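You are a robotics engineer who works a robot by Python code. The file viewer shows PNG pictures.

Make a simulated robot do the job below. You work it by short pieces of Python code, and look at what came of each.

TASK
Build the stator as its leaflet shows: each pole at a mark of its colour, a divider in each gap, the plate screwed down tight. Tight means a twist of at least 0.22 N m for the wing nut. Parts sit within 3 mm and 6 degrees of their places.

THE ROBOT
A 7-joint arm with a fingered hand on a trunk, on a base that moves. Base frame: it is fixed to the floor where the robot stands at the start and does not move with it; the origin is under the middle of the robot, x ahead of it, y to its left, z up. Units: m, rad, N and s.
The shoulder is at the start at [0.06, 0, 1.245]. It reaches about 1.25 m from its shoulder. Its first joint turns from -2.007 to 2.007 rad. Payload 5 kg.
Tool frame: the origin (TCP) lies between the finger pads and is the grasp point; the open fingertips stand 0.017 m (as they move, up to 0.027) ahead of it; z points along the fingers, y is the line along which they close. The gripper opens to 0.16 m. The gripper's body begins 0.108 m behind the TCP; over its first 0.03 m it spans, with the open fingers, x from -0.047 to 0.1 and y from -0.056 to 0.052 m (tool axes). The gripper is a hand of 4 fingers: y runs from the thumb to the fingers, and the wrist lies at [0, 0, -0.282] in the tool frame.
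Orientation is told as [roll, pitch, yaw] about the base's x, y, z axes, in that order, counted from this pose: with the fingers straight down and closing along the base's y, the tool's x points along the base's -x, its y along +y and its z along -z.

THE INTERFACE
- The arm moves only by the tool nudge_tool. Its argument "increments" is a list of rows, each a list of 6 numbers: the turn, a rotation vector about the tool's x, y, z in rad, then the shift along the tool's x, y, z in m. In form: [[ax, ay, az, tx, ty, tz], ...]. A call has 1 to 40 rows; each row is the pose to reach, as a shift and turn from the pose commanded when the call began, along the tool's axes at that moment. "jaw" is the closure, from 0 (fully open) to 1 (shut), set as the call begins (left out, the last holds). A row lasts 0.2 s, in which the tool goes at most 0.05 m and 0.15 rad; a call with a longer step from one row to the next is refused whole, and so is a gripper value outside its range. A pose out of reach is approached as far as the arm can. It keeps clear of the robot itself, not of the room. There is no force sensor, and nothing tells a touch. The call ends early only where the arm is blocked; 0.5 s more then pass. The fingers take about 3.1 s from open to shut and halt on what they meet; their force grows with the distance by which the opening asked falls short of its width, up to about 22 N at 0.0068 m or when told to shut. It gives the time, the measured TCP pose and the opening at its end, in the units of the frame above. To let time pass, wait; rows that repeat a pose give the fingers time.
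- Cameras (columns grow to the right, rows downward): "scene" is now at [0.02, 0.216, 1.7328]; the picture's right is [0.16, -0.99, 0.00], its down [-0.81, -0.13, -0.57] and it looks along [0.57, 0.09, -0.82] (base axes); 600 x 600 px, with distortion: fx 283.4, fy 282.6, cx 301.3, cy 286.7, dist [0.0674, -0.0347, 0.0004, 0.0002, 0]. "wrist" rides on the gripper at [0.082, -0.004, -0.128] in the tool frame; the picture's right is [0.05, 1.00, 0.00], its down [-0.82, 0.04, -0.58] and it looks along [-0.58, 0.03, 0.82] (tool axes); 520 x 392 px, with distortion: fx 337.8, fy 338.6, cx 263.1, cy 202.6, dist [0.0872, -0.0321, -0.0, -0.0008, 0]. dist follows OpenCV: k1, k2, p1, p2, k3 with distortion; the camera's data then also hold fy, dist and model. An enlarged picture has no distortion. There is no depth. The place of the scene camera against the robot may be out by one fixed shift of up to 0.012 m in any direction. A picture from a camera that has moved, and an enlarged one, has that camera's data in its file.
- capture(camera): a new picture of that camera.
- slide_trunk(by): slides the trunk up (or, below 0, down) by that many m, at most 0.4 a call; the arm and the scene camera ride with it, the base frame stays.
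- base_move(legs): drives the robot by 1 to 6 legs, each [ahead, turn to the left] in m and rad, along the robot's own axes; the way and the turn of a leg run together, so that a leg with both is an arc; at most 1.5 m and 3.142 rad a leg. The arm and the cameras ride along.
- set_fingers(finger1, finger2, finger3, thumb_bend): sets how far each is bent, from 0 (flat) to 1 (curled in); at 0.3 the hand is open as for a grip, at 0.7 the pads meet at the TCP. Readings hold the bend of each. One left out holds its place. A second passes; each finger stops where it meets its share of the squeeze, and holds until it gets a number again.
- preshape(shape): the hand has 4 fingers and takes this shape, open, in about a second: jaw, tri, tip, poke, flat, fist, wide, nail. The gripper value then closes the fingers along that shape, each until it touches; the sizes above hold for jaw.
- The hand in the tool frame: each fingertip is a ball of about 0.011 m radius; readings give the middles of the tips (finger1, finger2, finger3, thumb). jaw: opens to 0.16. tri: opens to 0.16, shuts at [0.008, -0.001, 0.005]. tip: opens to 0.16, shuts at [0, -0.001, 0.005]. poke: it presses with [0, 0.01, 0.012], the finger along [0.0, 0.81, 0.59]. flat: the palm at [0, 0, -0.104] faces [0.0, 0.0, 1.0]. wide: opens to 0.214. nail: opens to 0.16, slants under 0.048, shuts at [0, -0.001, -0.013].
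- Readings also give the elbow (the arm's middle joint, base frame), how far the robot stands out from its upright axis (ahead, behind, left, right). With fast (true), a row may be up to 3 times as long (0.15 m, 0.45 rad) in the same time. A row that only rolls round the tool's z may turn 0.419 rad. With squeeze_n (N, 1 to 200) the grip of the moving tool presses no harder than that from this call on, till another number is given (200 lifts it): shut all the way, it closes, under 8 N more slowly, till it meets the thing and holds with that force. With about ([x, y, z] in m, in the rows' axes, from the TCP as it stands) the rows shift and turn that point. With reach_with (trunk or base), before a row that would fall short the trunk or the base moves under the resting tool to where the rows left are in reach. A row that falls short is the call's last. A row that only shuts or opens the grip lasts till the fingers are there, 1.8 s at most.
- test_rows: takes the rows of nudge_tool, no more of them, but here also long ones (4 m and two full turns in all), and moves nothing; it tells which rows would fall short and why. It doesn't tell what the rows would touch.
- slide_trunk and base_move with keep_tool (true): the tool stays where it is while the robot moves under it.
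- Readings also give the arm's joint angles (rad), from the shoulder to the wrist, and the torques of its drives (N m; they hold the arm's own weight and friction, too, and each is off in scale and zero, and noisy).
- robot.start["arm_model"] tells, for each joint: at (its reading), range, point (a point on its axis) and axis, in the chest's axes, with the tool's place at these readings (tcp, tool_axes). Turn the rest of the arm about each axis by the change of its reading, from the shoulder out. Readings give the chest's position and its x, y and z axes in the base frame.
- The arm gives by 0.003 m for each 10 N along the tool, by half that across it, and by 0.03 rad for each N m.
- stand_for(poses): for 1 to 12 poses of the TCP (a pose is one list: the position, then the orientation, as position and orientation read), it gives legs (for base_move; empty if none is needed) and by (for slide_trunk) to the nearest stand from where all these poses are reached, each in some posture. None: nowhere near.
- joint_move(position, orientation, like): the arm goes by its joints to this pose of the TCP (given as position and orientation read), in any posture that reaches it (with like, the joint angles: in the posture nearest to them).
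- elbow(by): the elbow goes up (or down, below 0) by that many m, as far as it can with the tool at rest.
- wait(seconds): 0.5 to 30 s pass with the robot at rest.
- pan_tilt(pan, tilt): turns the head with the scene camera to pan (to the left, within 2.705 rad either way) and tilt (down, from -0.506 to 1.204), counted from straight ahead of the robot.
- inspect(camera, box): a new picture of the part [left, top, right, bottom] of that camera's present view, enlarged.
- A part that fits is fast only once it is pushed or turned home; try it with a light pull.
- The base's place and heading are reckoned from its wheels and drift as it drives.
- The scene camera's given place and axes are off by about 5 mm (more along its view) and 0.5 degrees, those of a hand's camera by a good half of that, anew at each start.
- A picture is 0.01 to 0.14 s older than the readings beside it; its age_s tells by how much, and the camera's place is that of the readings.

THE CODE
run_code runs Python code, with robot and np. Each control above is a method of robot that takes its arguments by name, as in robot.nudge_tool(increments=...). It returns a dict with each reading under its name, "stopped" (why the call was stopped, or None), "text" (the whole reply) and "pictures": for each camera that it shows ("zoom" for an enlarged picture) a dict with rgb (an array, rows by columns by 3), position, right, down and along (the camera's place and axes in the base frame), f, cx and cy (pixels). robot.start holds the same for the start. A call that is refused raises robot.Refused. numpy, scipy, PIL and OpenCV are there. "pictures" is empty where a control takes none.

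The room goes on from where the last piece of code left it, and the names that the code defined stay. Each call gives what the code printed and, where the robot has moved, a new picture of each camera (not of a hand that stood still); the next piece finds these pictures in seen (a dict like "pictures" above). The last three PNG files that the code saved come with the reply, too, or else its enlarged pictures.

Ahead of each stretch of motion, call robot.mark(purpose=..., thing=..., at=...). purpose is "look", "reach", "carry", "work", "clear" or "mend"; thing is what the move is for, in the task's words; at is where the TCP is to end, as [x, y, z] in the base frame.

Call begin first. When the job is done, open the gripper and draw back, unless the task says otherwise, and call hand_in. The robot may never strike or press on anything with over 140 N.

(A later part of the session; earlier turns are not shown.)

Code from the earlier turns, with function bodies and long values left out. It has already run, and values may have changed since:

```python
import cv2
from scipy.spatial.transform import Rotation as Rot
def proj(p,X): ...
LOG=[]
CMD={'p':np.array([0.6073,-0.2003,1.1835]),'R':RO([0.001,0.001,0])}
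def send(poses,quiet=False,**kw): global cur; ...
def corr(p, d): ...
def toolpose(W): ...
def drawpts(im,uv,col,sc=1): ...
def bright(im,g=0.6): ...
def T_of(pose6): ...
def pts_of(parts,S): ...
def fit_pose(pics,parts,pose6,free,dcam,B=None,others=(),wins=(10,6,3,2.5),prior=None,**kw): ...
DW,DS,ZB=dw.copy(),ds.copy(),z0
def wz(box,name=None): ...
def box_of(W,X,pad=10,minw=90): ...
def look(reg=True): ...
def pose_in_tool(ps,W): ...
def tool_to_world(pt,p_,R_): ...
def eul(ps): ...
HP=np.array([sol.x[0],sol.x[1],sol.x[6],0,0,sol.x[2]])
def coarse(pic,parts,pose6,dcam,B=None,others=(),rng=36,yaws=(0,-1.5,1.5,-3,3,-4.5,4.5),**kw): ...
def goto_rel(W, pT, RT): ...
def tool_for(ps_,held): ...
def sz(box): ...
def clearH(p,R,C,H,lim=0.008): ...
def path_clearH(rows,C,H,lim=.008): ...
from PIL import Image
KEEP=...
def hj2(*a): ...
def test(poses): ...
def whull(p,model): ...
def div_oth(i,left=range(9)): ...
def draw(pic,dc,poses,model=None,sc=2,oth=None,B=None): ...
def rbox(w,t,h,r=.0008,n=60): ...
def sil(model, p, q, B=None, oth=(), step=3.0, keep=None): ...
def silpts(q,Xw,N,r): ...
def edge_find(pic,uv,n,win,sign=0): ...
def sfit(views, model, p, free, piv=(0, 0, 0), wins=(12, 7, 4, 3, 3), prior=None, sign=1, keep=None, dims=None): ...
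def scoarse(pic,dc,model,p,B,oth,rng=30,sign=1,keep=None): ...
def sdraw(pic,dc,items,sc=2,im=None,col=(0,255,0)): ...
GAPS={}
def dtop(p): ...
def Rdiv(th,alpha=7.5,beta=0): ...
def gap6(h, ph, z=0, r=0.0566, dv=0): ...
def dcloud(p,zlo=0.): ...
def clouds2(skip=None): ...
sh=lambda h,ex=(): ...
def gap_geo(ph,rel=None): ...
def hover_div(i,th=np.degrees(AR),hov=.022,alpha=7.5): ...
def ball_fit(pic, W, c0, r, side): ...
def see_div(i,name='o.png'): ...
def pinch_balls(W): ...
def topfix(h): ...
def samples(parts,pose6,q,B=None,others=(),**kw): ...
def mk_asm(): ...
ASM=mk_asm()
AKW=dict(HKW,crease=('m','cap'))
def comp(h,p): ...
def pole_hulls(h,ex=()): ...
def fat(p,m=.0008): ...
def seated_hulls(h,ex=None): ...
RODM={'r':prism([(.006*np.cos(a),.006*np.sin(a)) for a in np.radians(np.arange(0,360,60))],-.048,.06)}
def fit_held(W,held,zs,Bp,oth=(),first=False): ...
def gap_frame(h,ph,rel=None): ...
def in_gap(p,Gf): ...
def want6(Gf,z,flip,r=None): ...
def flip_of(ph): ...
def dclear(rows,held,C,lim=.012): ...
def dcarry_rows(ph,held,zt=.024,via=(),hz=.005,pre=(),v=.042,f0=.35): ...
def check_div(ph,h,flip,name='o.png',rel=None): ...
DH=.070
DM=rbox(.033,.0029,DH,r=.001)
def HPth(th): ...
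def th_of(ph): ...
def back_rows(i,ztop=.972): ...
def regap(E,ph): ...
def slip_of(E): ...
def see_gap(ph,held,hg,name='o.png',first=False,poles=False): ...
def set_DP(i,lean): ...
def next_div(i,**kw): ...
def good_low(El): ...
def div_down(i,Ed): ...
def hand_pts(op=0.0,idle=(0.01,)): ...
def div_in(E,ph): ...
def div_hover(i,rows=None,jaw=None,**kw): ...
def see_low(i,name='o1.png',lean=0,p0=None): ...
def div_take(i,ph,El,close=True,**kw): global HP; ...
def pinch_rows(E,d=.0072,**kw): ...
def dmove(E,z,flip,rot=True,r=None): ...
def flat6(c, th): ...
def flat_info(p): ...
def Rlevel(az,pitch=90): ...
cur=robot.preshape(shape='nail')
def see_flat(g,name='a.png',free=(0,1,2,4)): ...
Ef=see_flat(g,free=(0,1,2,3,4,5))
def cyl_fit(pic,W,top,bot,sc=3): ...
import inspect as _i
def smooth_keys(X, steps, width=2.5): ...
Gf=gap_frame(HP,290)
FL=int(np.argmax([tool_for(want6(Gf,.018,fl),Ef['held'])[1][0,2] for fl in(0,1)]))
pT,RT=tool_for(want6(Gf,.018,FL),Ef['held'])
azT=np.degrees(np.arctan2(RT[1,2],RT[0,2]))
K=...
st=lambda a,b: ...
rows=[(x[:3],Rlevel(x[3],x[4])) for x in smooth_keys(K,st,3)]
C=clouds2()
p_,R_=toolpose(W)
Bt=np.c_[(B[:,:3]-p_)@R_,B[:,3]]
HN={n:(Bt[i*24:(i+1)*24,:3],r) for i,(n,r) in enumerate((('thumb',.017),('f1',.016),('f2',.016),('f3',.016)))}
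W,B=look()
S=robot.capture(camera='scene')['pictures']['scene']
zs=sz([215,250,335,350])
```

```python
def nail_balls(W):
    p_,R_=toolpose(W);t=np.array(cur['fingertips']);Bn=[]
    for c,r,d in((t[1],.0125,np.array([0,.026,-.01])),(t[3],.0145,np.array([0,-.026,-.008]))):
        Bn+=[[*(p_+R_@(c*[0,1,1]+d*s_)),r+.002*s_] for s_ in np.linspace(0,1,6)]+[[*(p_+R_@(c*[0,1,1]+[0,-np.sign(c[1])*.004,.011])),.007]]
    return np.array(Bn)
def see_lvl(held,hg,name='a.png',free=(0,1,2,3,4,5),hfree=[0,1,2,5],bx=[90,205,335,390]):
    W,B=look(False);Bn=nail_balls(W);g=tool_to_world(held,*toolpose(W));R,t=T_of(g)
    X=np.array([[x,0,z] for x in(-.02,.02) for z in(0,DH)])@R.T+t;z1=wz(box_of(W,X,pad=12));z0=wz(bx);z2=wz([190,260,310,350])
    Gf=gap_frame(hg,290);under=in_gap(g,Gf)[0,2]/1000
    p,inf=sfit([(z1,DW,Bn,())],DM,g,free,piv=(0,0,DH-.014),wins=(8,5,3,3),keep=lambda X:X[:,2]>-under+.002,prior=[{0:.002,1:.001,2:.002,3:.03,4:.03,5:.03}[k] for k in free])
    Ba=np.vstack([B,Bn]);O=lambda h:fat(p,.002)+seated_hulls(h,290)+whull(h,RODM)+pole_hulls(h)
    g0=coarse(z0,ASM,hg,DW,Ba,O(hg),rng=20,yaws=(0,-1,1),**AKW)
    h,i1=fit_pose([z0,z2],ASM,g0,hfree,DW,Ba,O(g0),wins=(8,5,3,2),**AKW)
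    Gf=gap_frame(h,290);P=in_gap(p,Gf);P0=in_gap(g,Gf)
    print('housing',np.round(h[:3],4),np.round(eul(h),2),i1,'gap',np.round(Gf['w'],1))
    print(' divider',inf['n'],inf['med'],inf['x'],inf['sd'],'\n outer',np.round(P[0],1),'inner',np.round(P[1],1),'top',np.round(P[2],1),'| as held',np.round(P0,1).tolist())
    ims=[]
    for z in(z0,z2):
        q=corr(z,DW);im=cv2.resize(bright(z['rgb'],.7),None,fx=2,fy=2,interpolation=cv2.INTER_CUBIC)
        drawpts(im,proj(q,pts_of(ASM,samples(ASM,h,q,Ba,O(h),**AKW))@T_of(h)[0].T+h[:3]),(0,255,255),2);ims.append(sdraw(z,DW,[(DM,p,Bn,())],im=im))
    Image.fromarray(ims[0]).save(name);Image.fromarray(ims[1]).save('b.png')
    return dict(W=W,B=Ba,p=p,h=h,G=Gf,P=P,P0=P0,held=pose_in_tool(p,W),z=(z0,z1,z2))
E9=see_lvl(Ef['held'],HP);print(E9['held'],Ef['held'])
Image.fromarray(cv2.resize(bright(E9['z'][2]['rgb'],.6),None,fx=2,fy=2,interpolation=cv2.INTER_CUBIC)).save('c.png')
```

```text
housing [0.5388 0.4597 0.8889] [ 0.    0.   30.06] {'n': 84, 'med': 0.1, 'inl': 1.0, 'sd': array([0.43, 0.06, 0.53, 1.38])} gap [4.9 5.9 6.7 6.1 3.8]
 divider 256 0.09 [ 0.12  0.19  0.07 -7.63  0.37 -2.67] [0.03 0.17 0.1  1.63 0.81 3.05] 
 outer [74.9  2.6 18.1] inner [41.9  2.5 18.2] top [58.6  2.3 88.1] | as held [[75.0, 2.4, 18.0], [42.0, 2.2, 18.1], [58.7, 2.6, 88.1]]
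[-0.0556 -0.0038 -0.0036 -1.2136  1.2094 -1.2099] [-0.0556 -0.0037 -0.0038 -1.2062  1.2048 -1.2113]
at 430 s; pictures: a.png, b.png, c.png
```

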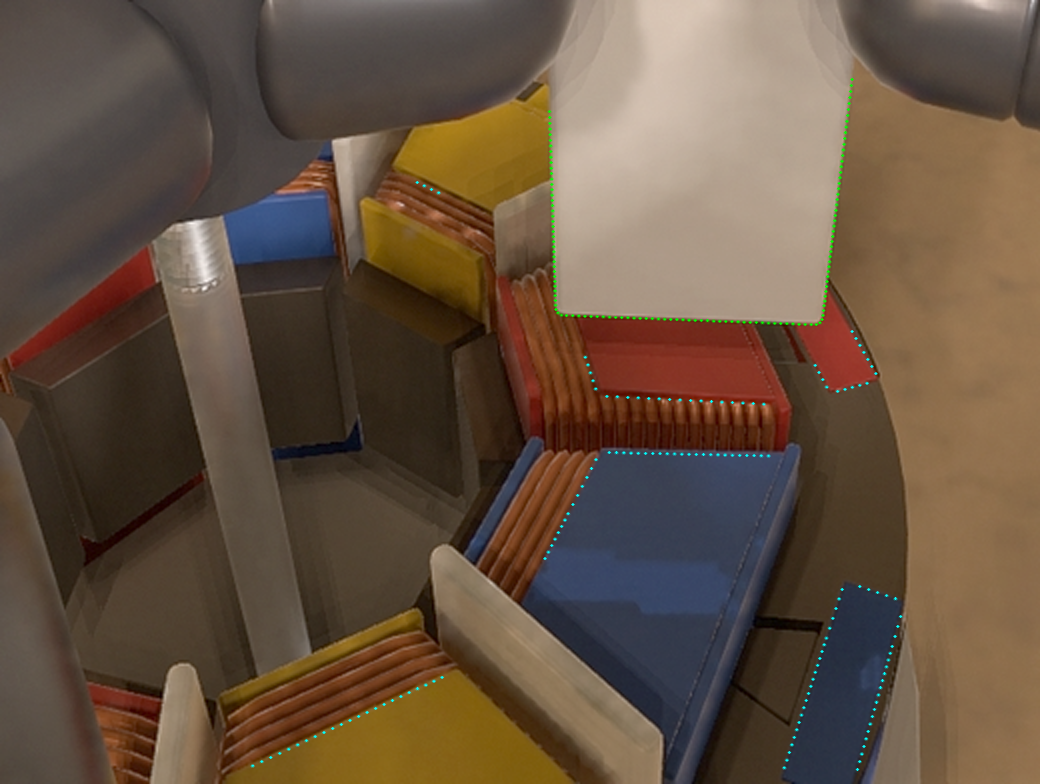

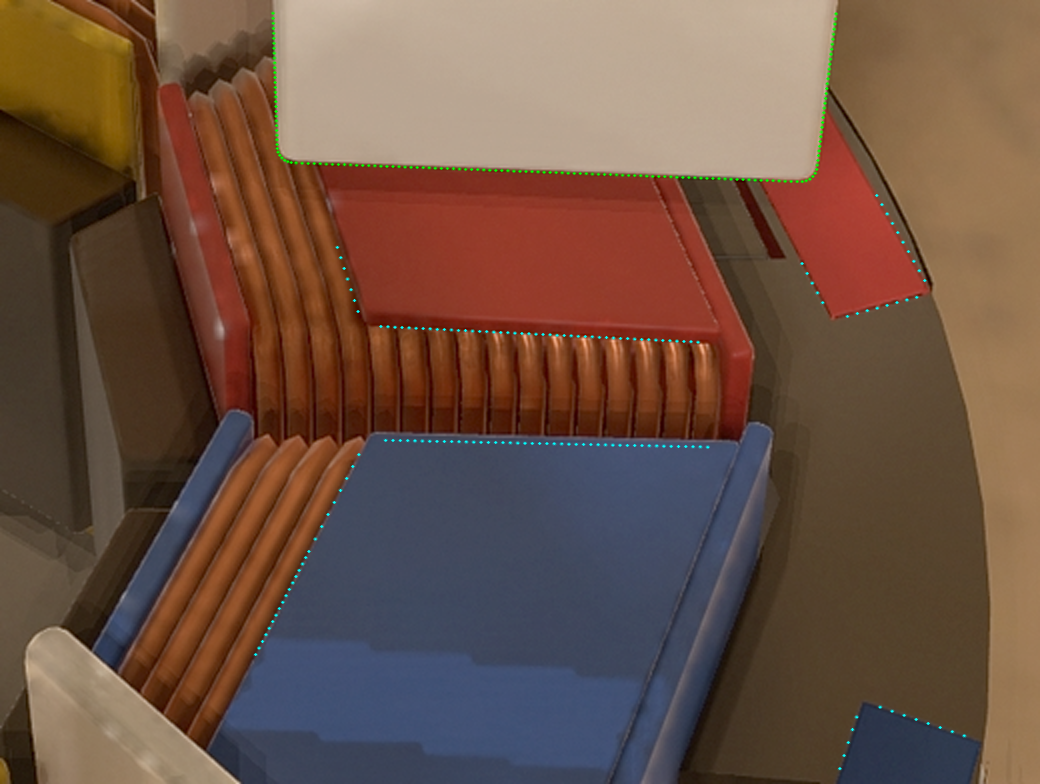

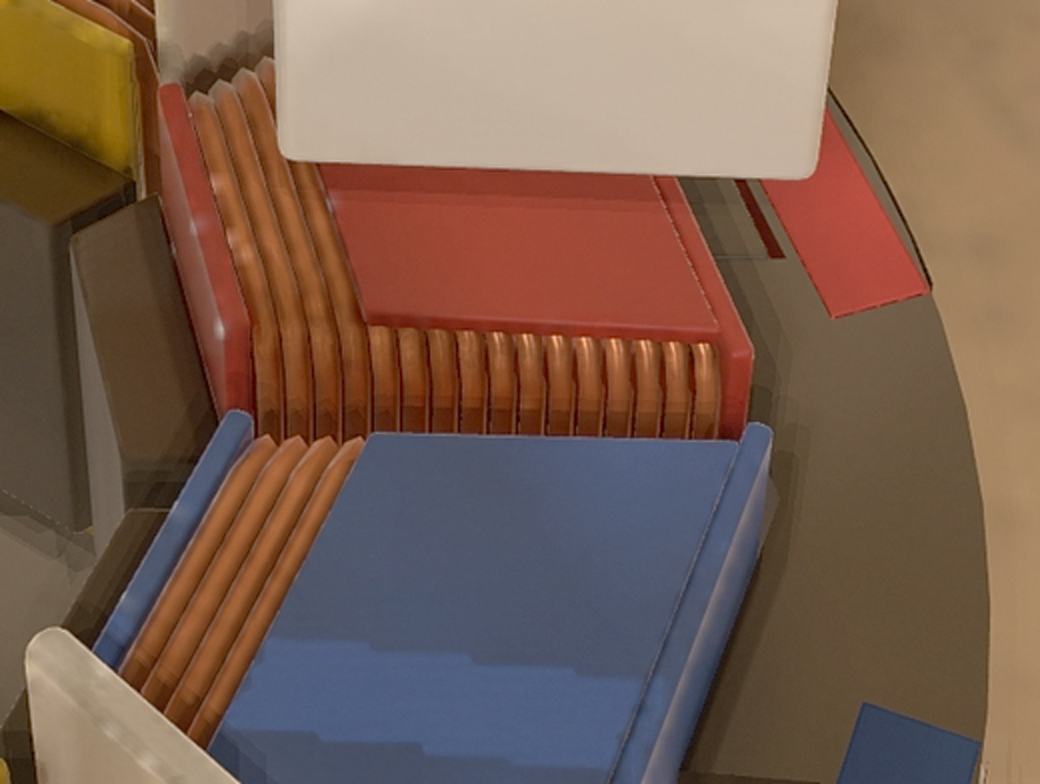

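```python
for p,R,r in LOG[-8:]: print(r['time_s'],r['shape'],r['opening'],r['bend'],r['fingertips'][1],r['fingertips'][3])
# other estimates of the housing pose: with tilt free, and with the rim outline
z0,z1,z2=E9['z'];p=E9['p'];O=lambda h:fat(p,.002)+seated_hulls(h,290)+whull(h,RODM)+pole_hulls(h)
for pics,fr in(([z0],[0,1,2,5]),([z2],[0,1,2,5]),([z0,z2],[0,1,2,3,4,5])):
    h,i1=fit_pose(pics,ASM,E9['h'],fr,DW,E9['B'],O(E9['h']),wins=(3,2),**AKW);print(np.round(h[:3],4),np.round(eul(h),2),i1,np.round(in_gap(p,gap_frame(h,290)),1).tolist())
q=corr(E9['W'],DW);d=E9['p'][:3]-q['position'];print(np.degrees(np.arcsin(d[2]/np.linalg.norm(d))),E9['G']['R'].T@d)
Wf=E9['W'];im=cv2.resize(bright(Wf['rgb'],.7),None,fx=3,fy=3,interpolation=cv2.INTER_CUBIC);h=E9['h']
ph=np.radians(np.arange(0,360,2.));drawpts(im,proj(q,np.c_[.088*np.cos(ph),.088*np.sin(ph),0*ph]+h[:3]),(0,255,255),3)
drawpts(im,proj(q,np.c_[0*ph,0*ph,np.linspace(-.048,.0578,len(ph))]+h[:3]),(255,0,255),3)
Image.fromarray(im[600:,150:1100]).save('a.png')
```

```text
411.9 tip 0.0002 [0.23, 0.7, 0.23, 0.7] [0.0001, 0.0092, 0.0058] [0.0004, -0.0115, 0.0041]
413.5 tip 0.0055 [0.05, 0.68, 0.03, 0.68] [0.0001, 0.0145, 0.0066] [0.0002, -0.0148, 0.0039]
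415.3 tip 0.0057 [0.02, 0.68, 0.02, 0.68] [0.0001, 0.0145, 0.0066] [0.0002, -0.0148, 0.0039]
419.4 nail 0.0462 [0.04, 0.64, 0.03, 0.47] [0.0, 0.0311, -0.0123] [0.0003, -0.0363, -0.0133]
420.7 nail 0.0464 [0.07, 0.63, 0.03, 0.47] [0.0, 0.0311, -0.0123] [0.0, -0.0358, -0.0142]
422.9 nail 0.022 [0.14, 0.7, 0.11, 0.53] [0.0005, 0.0195, -0.0113] [-0.0008, -0.0267, -0.0136]
424.2 nail 0.0221 [0.2, 0.7, 0.12, 0.53] [0.0005, 0.0195, -0.0113] [-0.0008, -0.0267, -0.0136]
430.2 nail 0.0221 [0.22, 0.71, 0.12, 0.53] [0.0005, 0.0195, -0.0113] [-0.0008, -0.0267, -0.0136]
[0.539  0.4598 0.8889] [ 0.    0.   29.88] {'n': 105, 'med': 0.1, 'inl': 0.99, 'sd': array([0.24, 0.05, 0.31, 1.41])} [[74.9, 2.5, 18.1], [41.9, 2.4, 18.2], [58.5, 2.2, 88.1]]
[0.5384 0.4596 0.8893] [ 0.    0.   30.12] {'n': 91, 'med': 0.12, 'inl': 1.0, 'sd': array([0.32, 0.09, 0.29, 2.02])} [[75.0, 2.9, 17.7], [42.0, 2.9, 17.8], [58.6, 2.6, 87.8]]
[0.5391 0.4597 0.8885] [-0.09  0.36 29.88] {'n': 202, 'med': 0.13, 'inl': 0.99, 'sd': array([0.16, 0.05, 0.25, 2.69, 2.05, 0.99])} [[74.9, 2.3, 18.3], [41.9, 2.1, 18.5], [58.8, 1.6, 88.4]]
-47.71278892622719 [ 0.0003  0.1246 -0.137 ]
at 430 s; pictures: a.png
```

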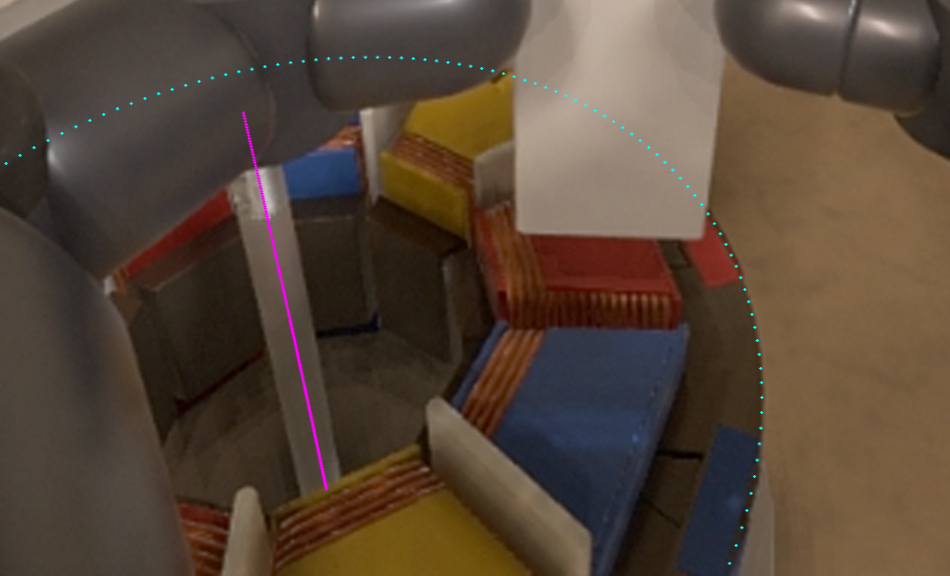

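```python
def lvl_move(E,r,v,z):
    P=E['P'];c=(P[0]+P[1])/2;d=E['G']['R']@(np.array([r,v,z])-c)/1000;print('move mm',np.round(d*1000,1));return d
d=lvl_move(E9,57.7,0.1,3.5);p0=CMD['p'].copy();R0=CMD['R'].copy()
send([(p0+d*[a,a,b],R0) for a,b in((.5,.3),(.9,.7),(1,.93),(1,1))])
E10=see_lvl(E9['held'],E9['h'],bx=[90,185,335,370])
```

```text
move mm [ -2.5  -0.1 -14.6]
t 431.1 stop None pos [0.5617, 0.4015, 0.9606] ori [-104.45   89.95   95.11] open 0.0221 
 meas-cmd mm [-0.5  0.9 -1.7] rot deg [ 116.68   20.16 -116.67] 
 tips [0.0005, 0.0195, -0.0113] [-0.0008, -0.0267, -0.0136] q [-1.66, 1.4, -0.674, 2.281, 0.883, -1.243, 2.318] tau [0.33, -33.25, -10.94, 3.68, 1.1, -1.52, 0.04] elbow [0.0452, 0.4987, 1.2985] chest z 1.2459
housing [0.5401 0.4588 0.8898] [ 0.    0.   29.89] {'n': 140, 'med': 0.1, 'inl': 1.0, 'sd': array([0.11, 0.03, 0.12, 0.94])} gap [4.9 5.9 6.7 6.1 3.8]
 divider 265 0.08 [ 0.    0.04  0.04 -0.21 -0.08 -0.41] [0.03 0.17 0.1  1.65 0.84 2.97] 
 outer [74.5 -0.8  4.1] inner [41.5 -1.   4.1] top [58.  -1.1 74.1] | as held [[74.5, -0.8, 4.1], [41.5, -1.0, 4.0], [58.0, -1.1, 74.0]]
at 431 s; pictures: scene, wrist, a.png, b.png
```

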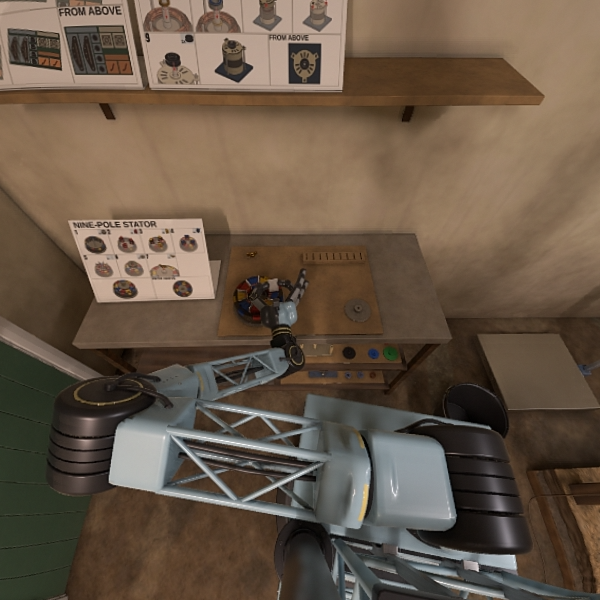

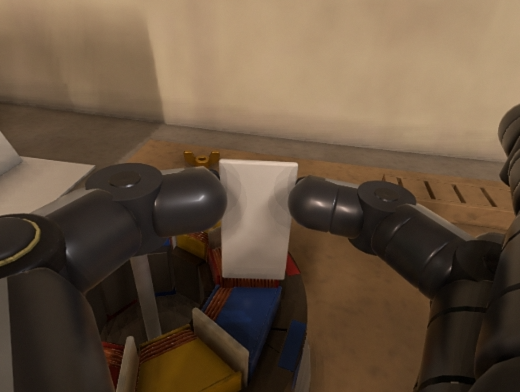

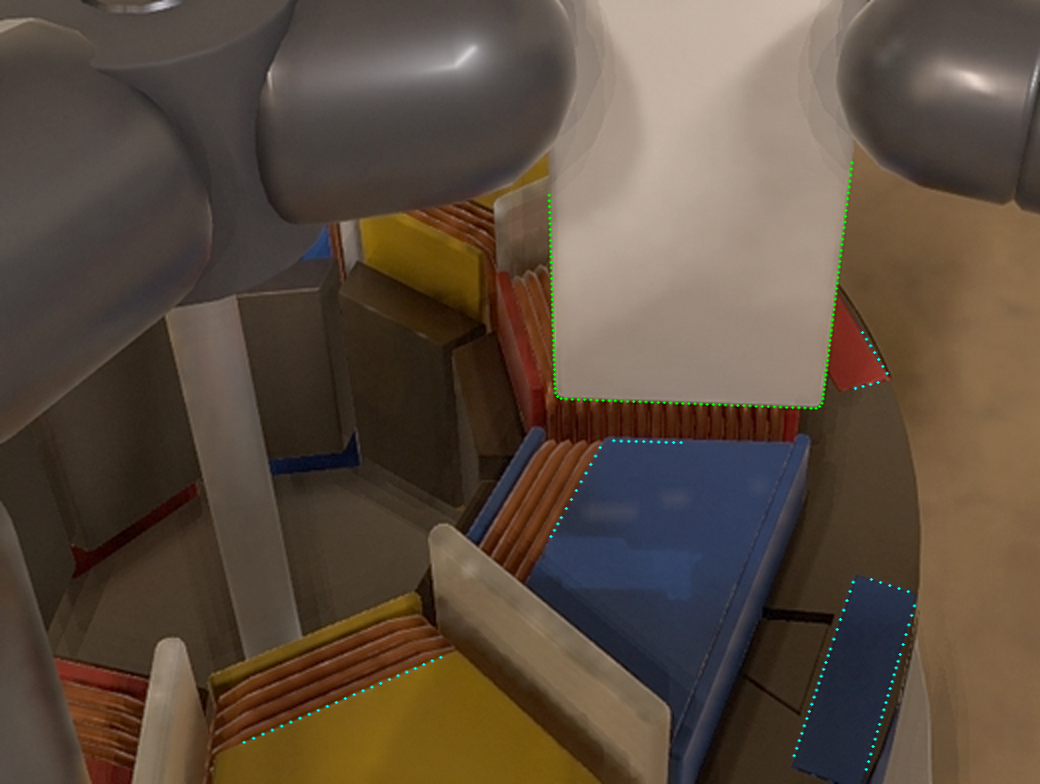

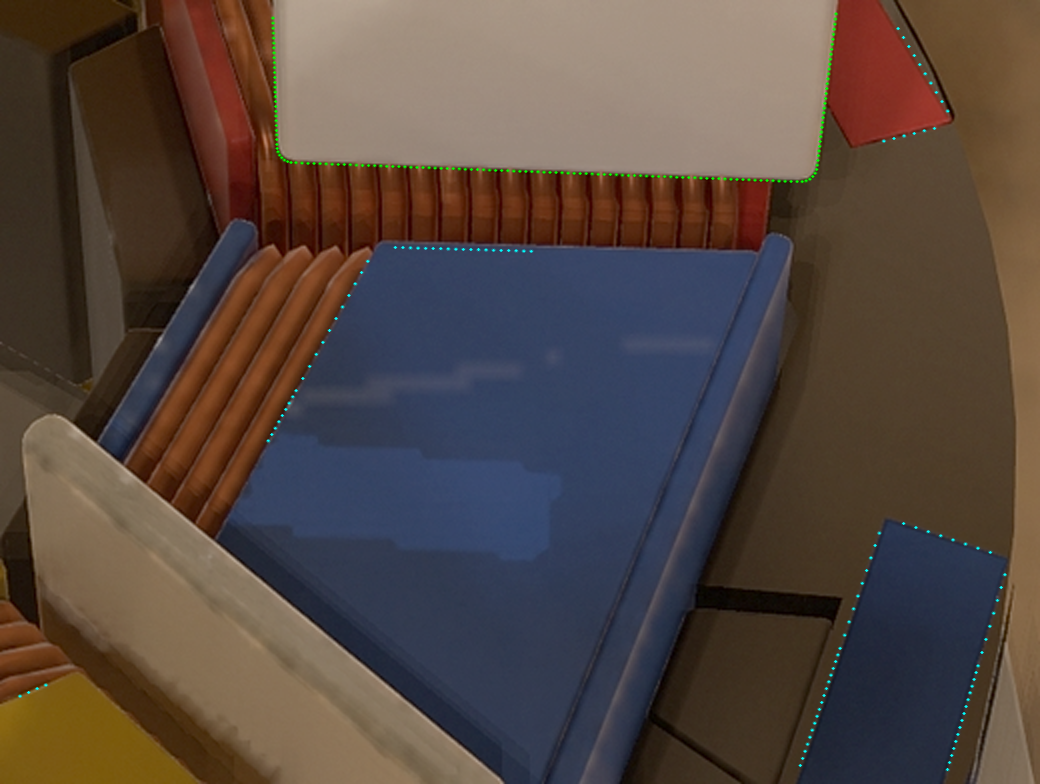

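```python
d=E10['G']['R']@np.array([-.0002,.0006,-.008]);p0=CMD['p'].copy()
send([(p0+d*[a,a,b],R0) for a,b in((1,.15),(1,.4),(1,.7),(1,1))])
E11=see_lvl(E10['held'],E10['h'],bx=[90,175,335,360])
```

```text
t 432.2 stop None pos [0.5604, 0.4007, 0.9545] ori [-133.9    90.01   65.55] open 0.0221 
 meas-cmd mm [-2.3 -0.3  0.2] rot deg [ 116.71   19.99 -116.73] 
 tips [0.0005, 0.0195, -0.0113] [-0.0008, -0.0267, -0.0136] q [-1.655, 1.412, -0.663, 2.269, 0.892, -1.248, 2.316] tau [-0.12, -33.02, -11.71, 3.49, 1.29, -1.57, -0.04] elbow [0.0475, 0.4996, 1.2912] chest z 1.2459
housing [0.54   0.458  0.8887] [ 0.    0.   29.85] {'n': 156, 'med': 0.12, 'inl': 1.0, 'sd': array([0.12, 0.03, 0.11, 0.99])} gap [4.9 5.9 6.7 6.1 3.8]
 divider 181 0.1 [-0.01 -0.23 -0.21 13.55 -0.21  0.05] [0.03 0.21 0.15 7.   0.94 4.44] 
 outer [74.4 -1.1 -3.8] inner [41.4 -1.2 -3.8] top [57.9 -0.5 66.2] | as held [[74.4, -0.5, -3.6], [41.4, -0.7, -3.6], [57.9, -0.9, 66.4]]
at 432 s; pictures: scene, wrist, a.png, b.png
```

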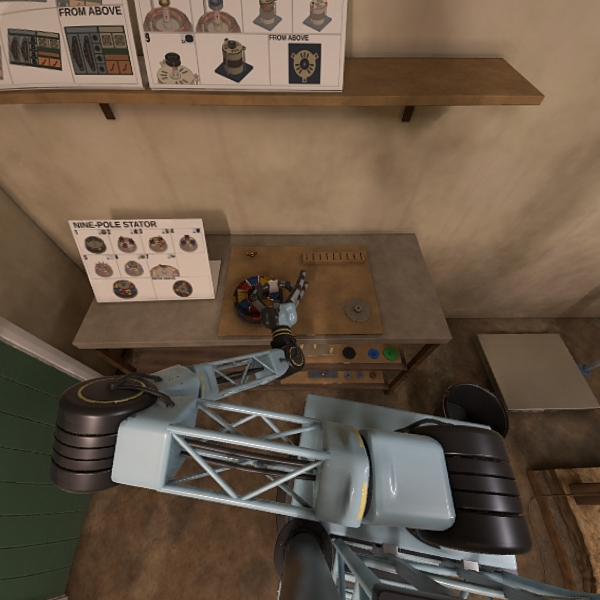

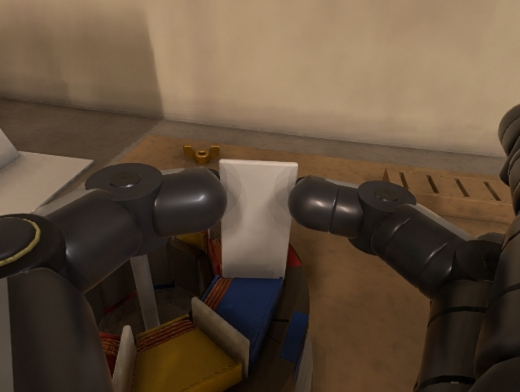

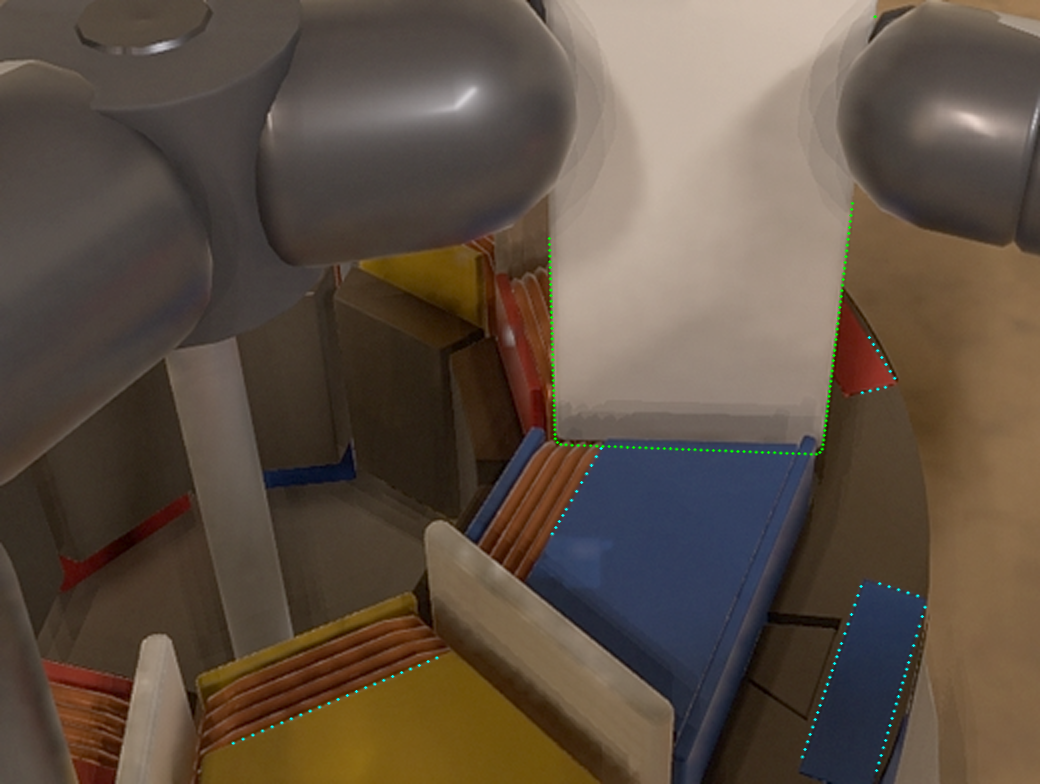

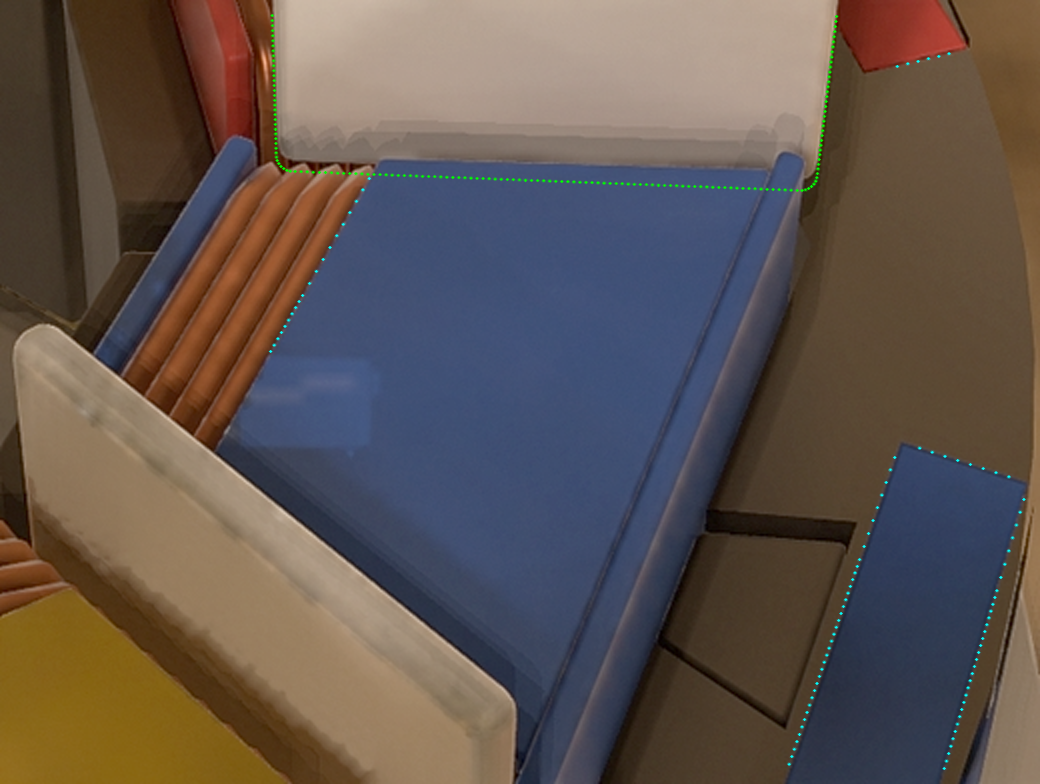

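```python
d=E11['G']['R']@np.array([-.0004,.0002,-.017]);p0=CMD['p'].copy()
send([(p0+d*[a,a,b],R0) for a,b in((1,.15),(1,.4),(1,.65),(1,.88),(1,1))])
E12=see_lvl(E10['held'],E11['h'],bx=[90,160,335,345],free=(0,1,2,4))
```

```text
t 433.6 stop None pos [0.562, 0.4018, 0.9357] ori [-138.2    89.95   61.25] open 0.022 
 meas-cmd mm [-0.7  0.3 -1.6] rot deg [ 116.77   20.04 -116.71] 
 tips [0.0005, 0.0195, -0.0113] [-0.0008, -0.0267, -0.0136] q [-1.649, 1.445, -0.649, 2.243, 0.913, -1.248, 2.318] tau [0.39, -32.91, -11.05, 4.49, 1.25, -1.38, -0.05] elbow [0.0468, 0.4994, 1.2733] chest z 1.2437
housing [0.5406 0.459  0.8899] [ 0.    0.   29.63] {'n': 129, 'med': 0.2, 'inl': 0.98, 'sd': array([0.14, 0.03, 0.13, 1.17])} gap [4.9 5.9 6.7 6.1 3.8]
 divider 132 0.1 [ 0.03  0.35  0.32 -5.95] [0.05 0.29 0.16 1.63] 
 outer [ 73.7   0.1 -21.8] inner [ 40.7  -0.2 -21.7] top [57.6 -0.2 48.2] | as held [[74.1, 0.4, -22.1], [41.1, 0.2, -22.1], [57.6, 0.1, 47.9]]
at 434 s; pictures: scene, wrist, a.png, b.png
```

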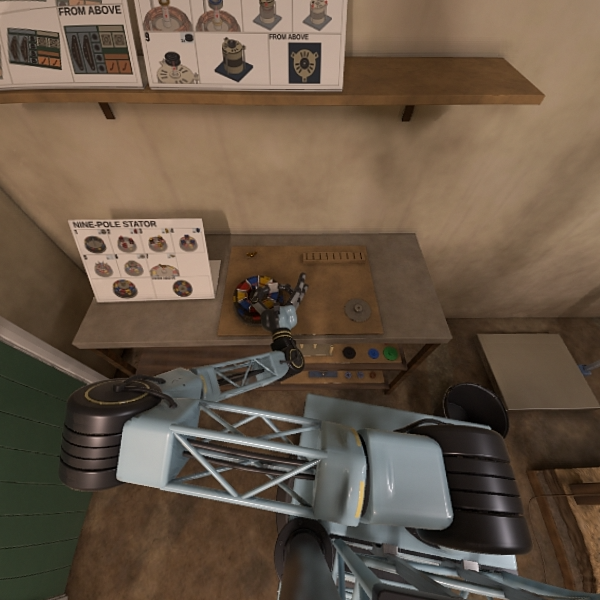

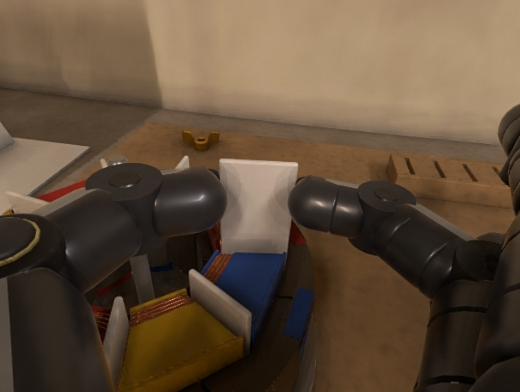

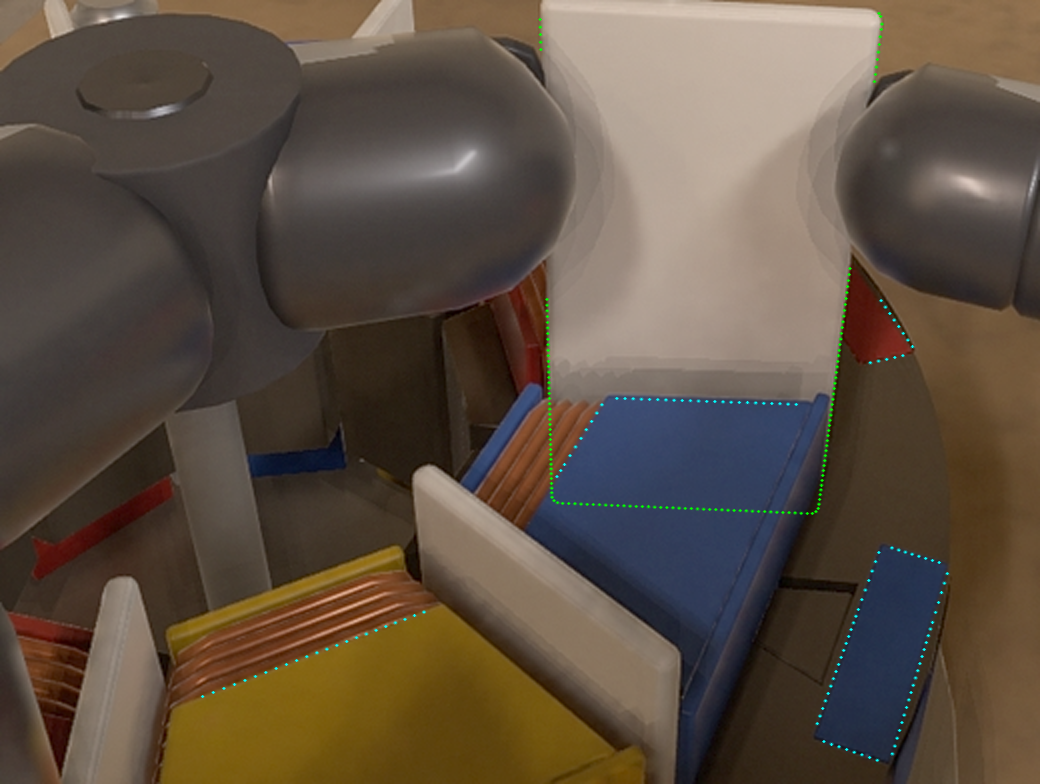

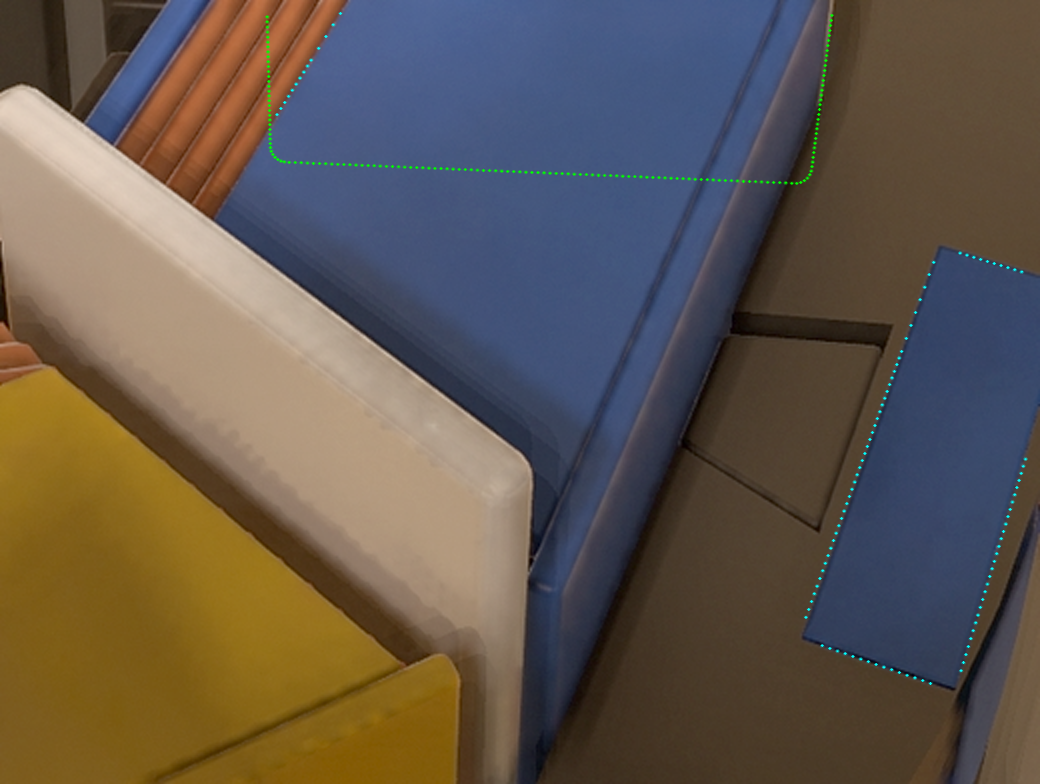

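```python
robot.mark(purpose='clear',thing='divider',at=[float(v) for v in CMD['p']])
send([(CMD['p'].copy(),R0)],jaw=.80);print(cur['fingertips'])
W,B=look(False);z0=wz([90,140,335,325]);Image.fromarray(cv2.resize(bright(z0['rgb'],.7),None,fx=2,fy=2,interpolation=cv2.INTER_CUBIC)).save('a.png')
```

```text
t 435.2 stop None pos [0.562, 0.4017, 0.9358] ori [-75.8   90.07 123.76] open 0.0307 
 meas-cmd mm [-0.7  0.2 -1.5] rot deg [ 116.66   20.04 -116.6 ] 
 tips [-0.0003, 0.0265, -0.011] [-0.0002, -0.0289, -0.0134] q [-1.649, 1.445, -0.649, 2.244, 0.911, -1.248, 2.318] tau [0.39, -33.62, -11.14, 4.4, 1.12, -1.48, 0.06] elbow [0.0468, 0.4994, 1.2733] chest z 1.2437
[[0.0296, 0.123, -0.0132], [-0.0003, 0.0265, -0.011], [-0.0299, 0.1235, -0.0126], [-0.0002, -0.0289, -0.0134]]
at 435 s; pictures: scene, wrist, a.png
```

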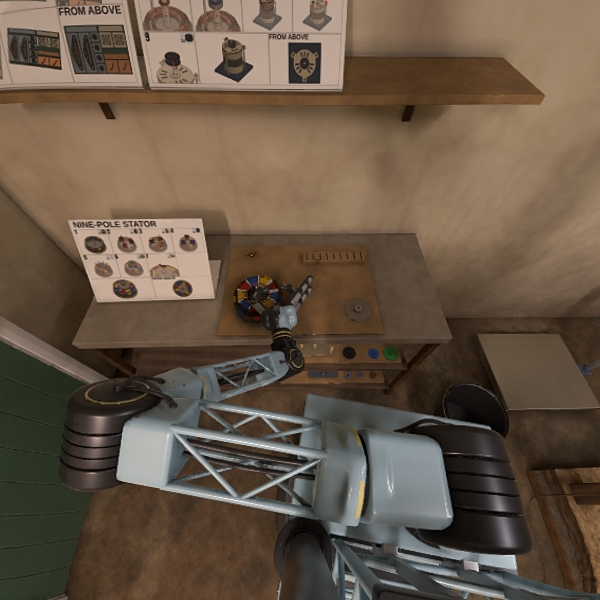

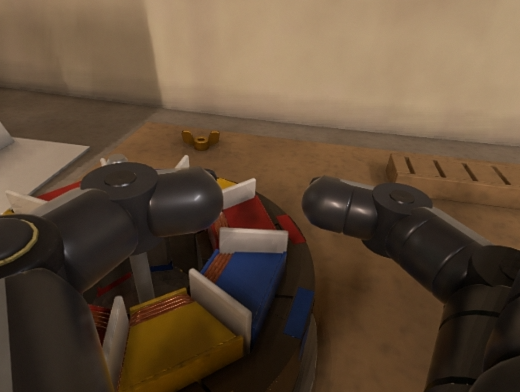

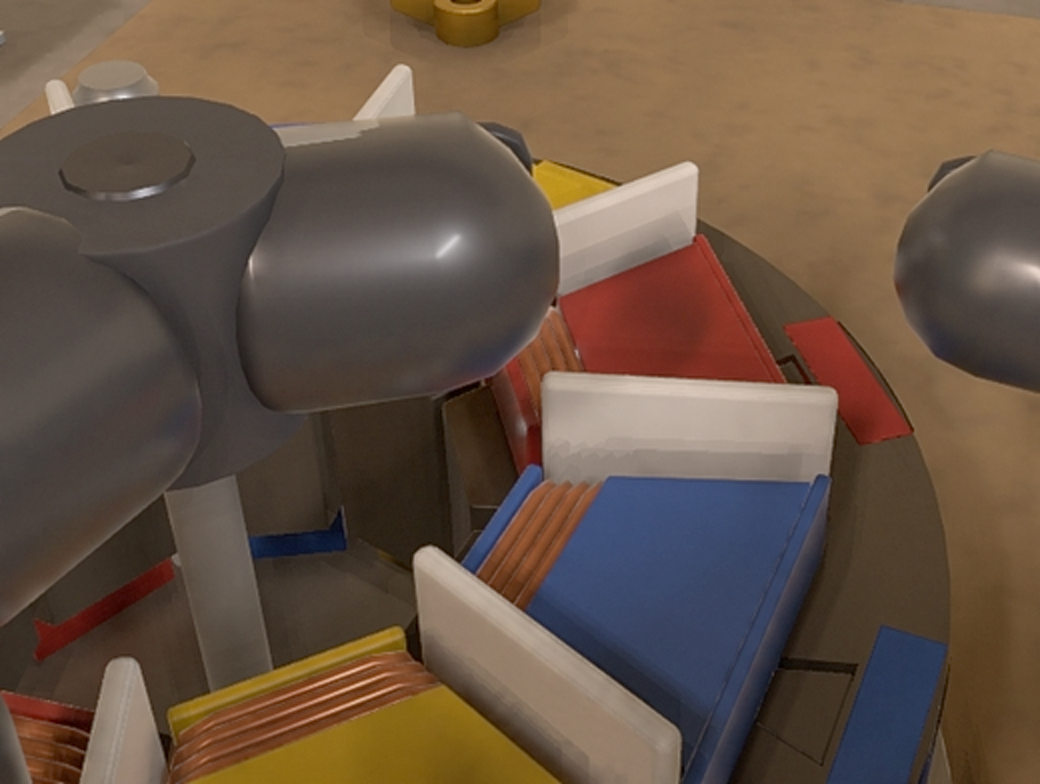

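```python
h=E12['h'];Gf=gap_frame(h,290);keep=lambda X:X[:,2]>DH-.0095
z1=wz([205,205,305,280]);g=want6(Gf,-.0598,FL);Bn=nail_balls(W)
p,info=sfit([(z1,DW,Bn,pole_hulls(h))],DM,g,(0,2,4),piv=(0,0,DH),wins=(8,5,3,3),keep=keep,prior=[.004,.004,.03]);P=in_gap(p,Gf);print(np.round(P,1),info);GAPS[290]=P[2]
KEEP['lvl']=dict(W=W,nut=wz([165,112,245,172]))
a=sz([75,250,205,305]);b=sz([335,289,379,333]);c=sz([236,239,266,269])
KEEP['sceneLvl']=dict(plate=b,nut=c)
Image.fromarray(cv2.resize(a['rgb'],None,fx=2.5,fy=2.5,interpolation=cv2.INTER_CUBIC)).save('a.png')
Image.fromarray(np.hstack([bright(b['rgb'],.7),bright(c['rgb'],.7)])).save('b.png')
Image.fromarray(cv2.resize(bright(KEEP['lvl']['nut']['rgb'],.7),None,fx=2,fy=2,interpolation=cv2.INTER_CUBIC)).save('c.png')
print(KEEP.keys(),{k:type(KEEP[k]) for k in('plate','plate2')})
```

```text
[[ 72.5   0.  -59.1]
 [ 39.5   0.  -58.7]
 [ 56.8   0.   11.1]] {'n': 156, 'med': 0.08, 'inl': 0.94, 'x': array([ -0.19,   0.87, -10.67]), 'sd': array([0.03, 0.01, 1.3 ])}
dict_keys(['R3hover', 'R3low', 'plate', 'Y2hover', 'B2hover', 'sceneB2', 'B2low', 'sceneRack', 'B1hover', 'sceneH8', 'H9', 'D0hover', 'fallen', 'fallenW', 'plate2', 'lvl', 'sceneLvl']) {'plate': <class 'dict'>, 'plate2': <class 'dict'>}
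at 435 s; pictures: a.png, b.png, c.png
```

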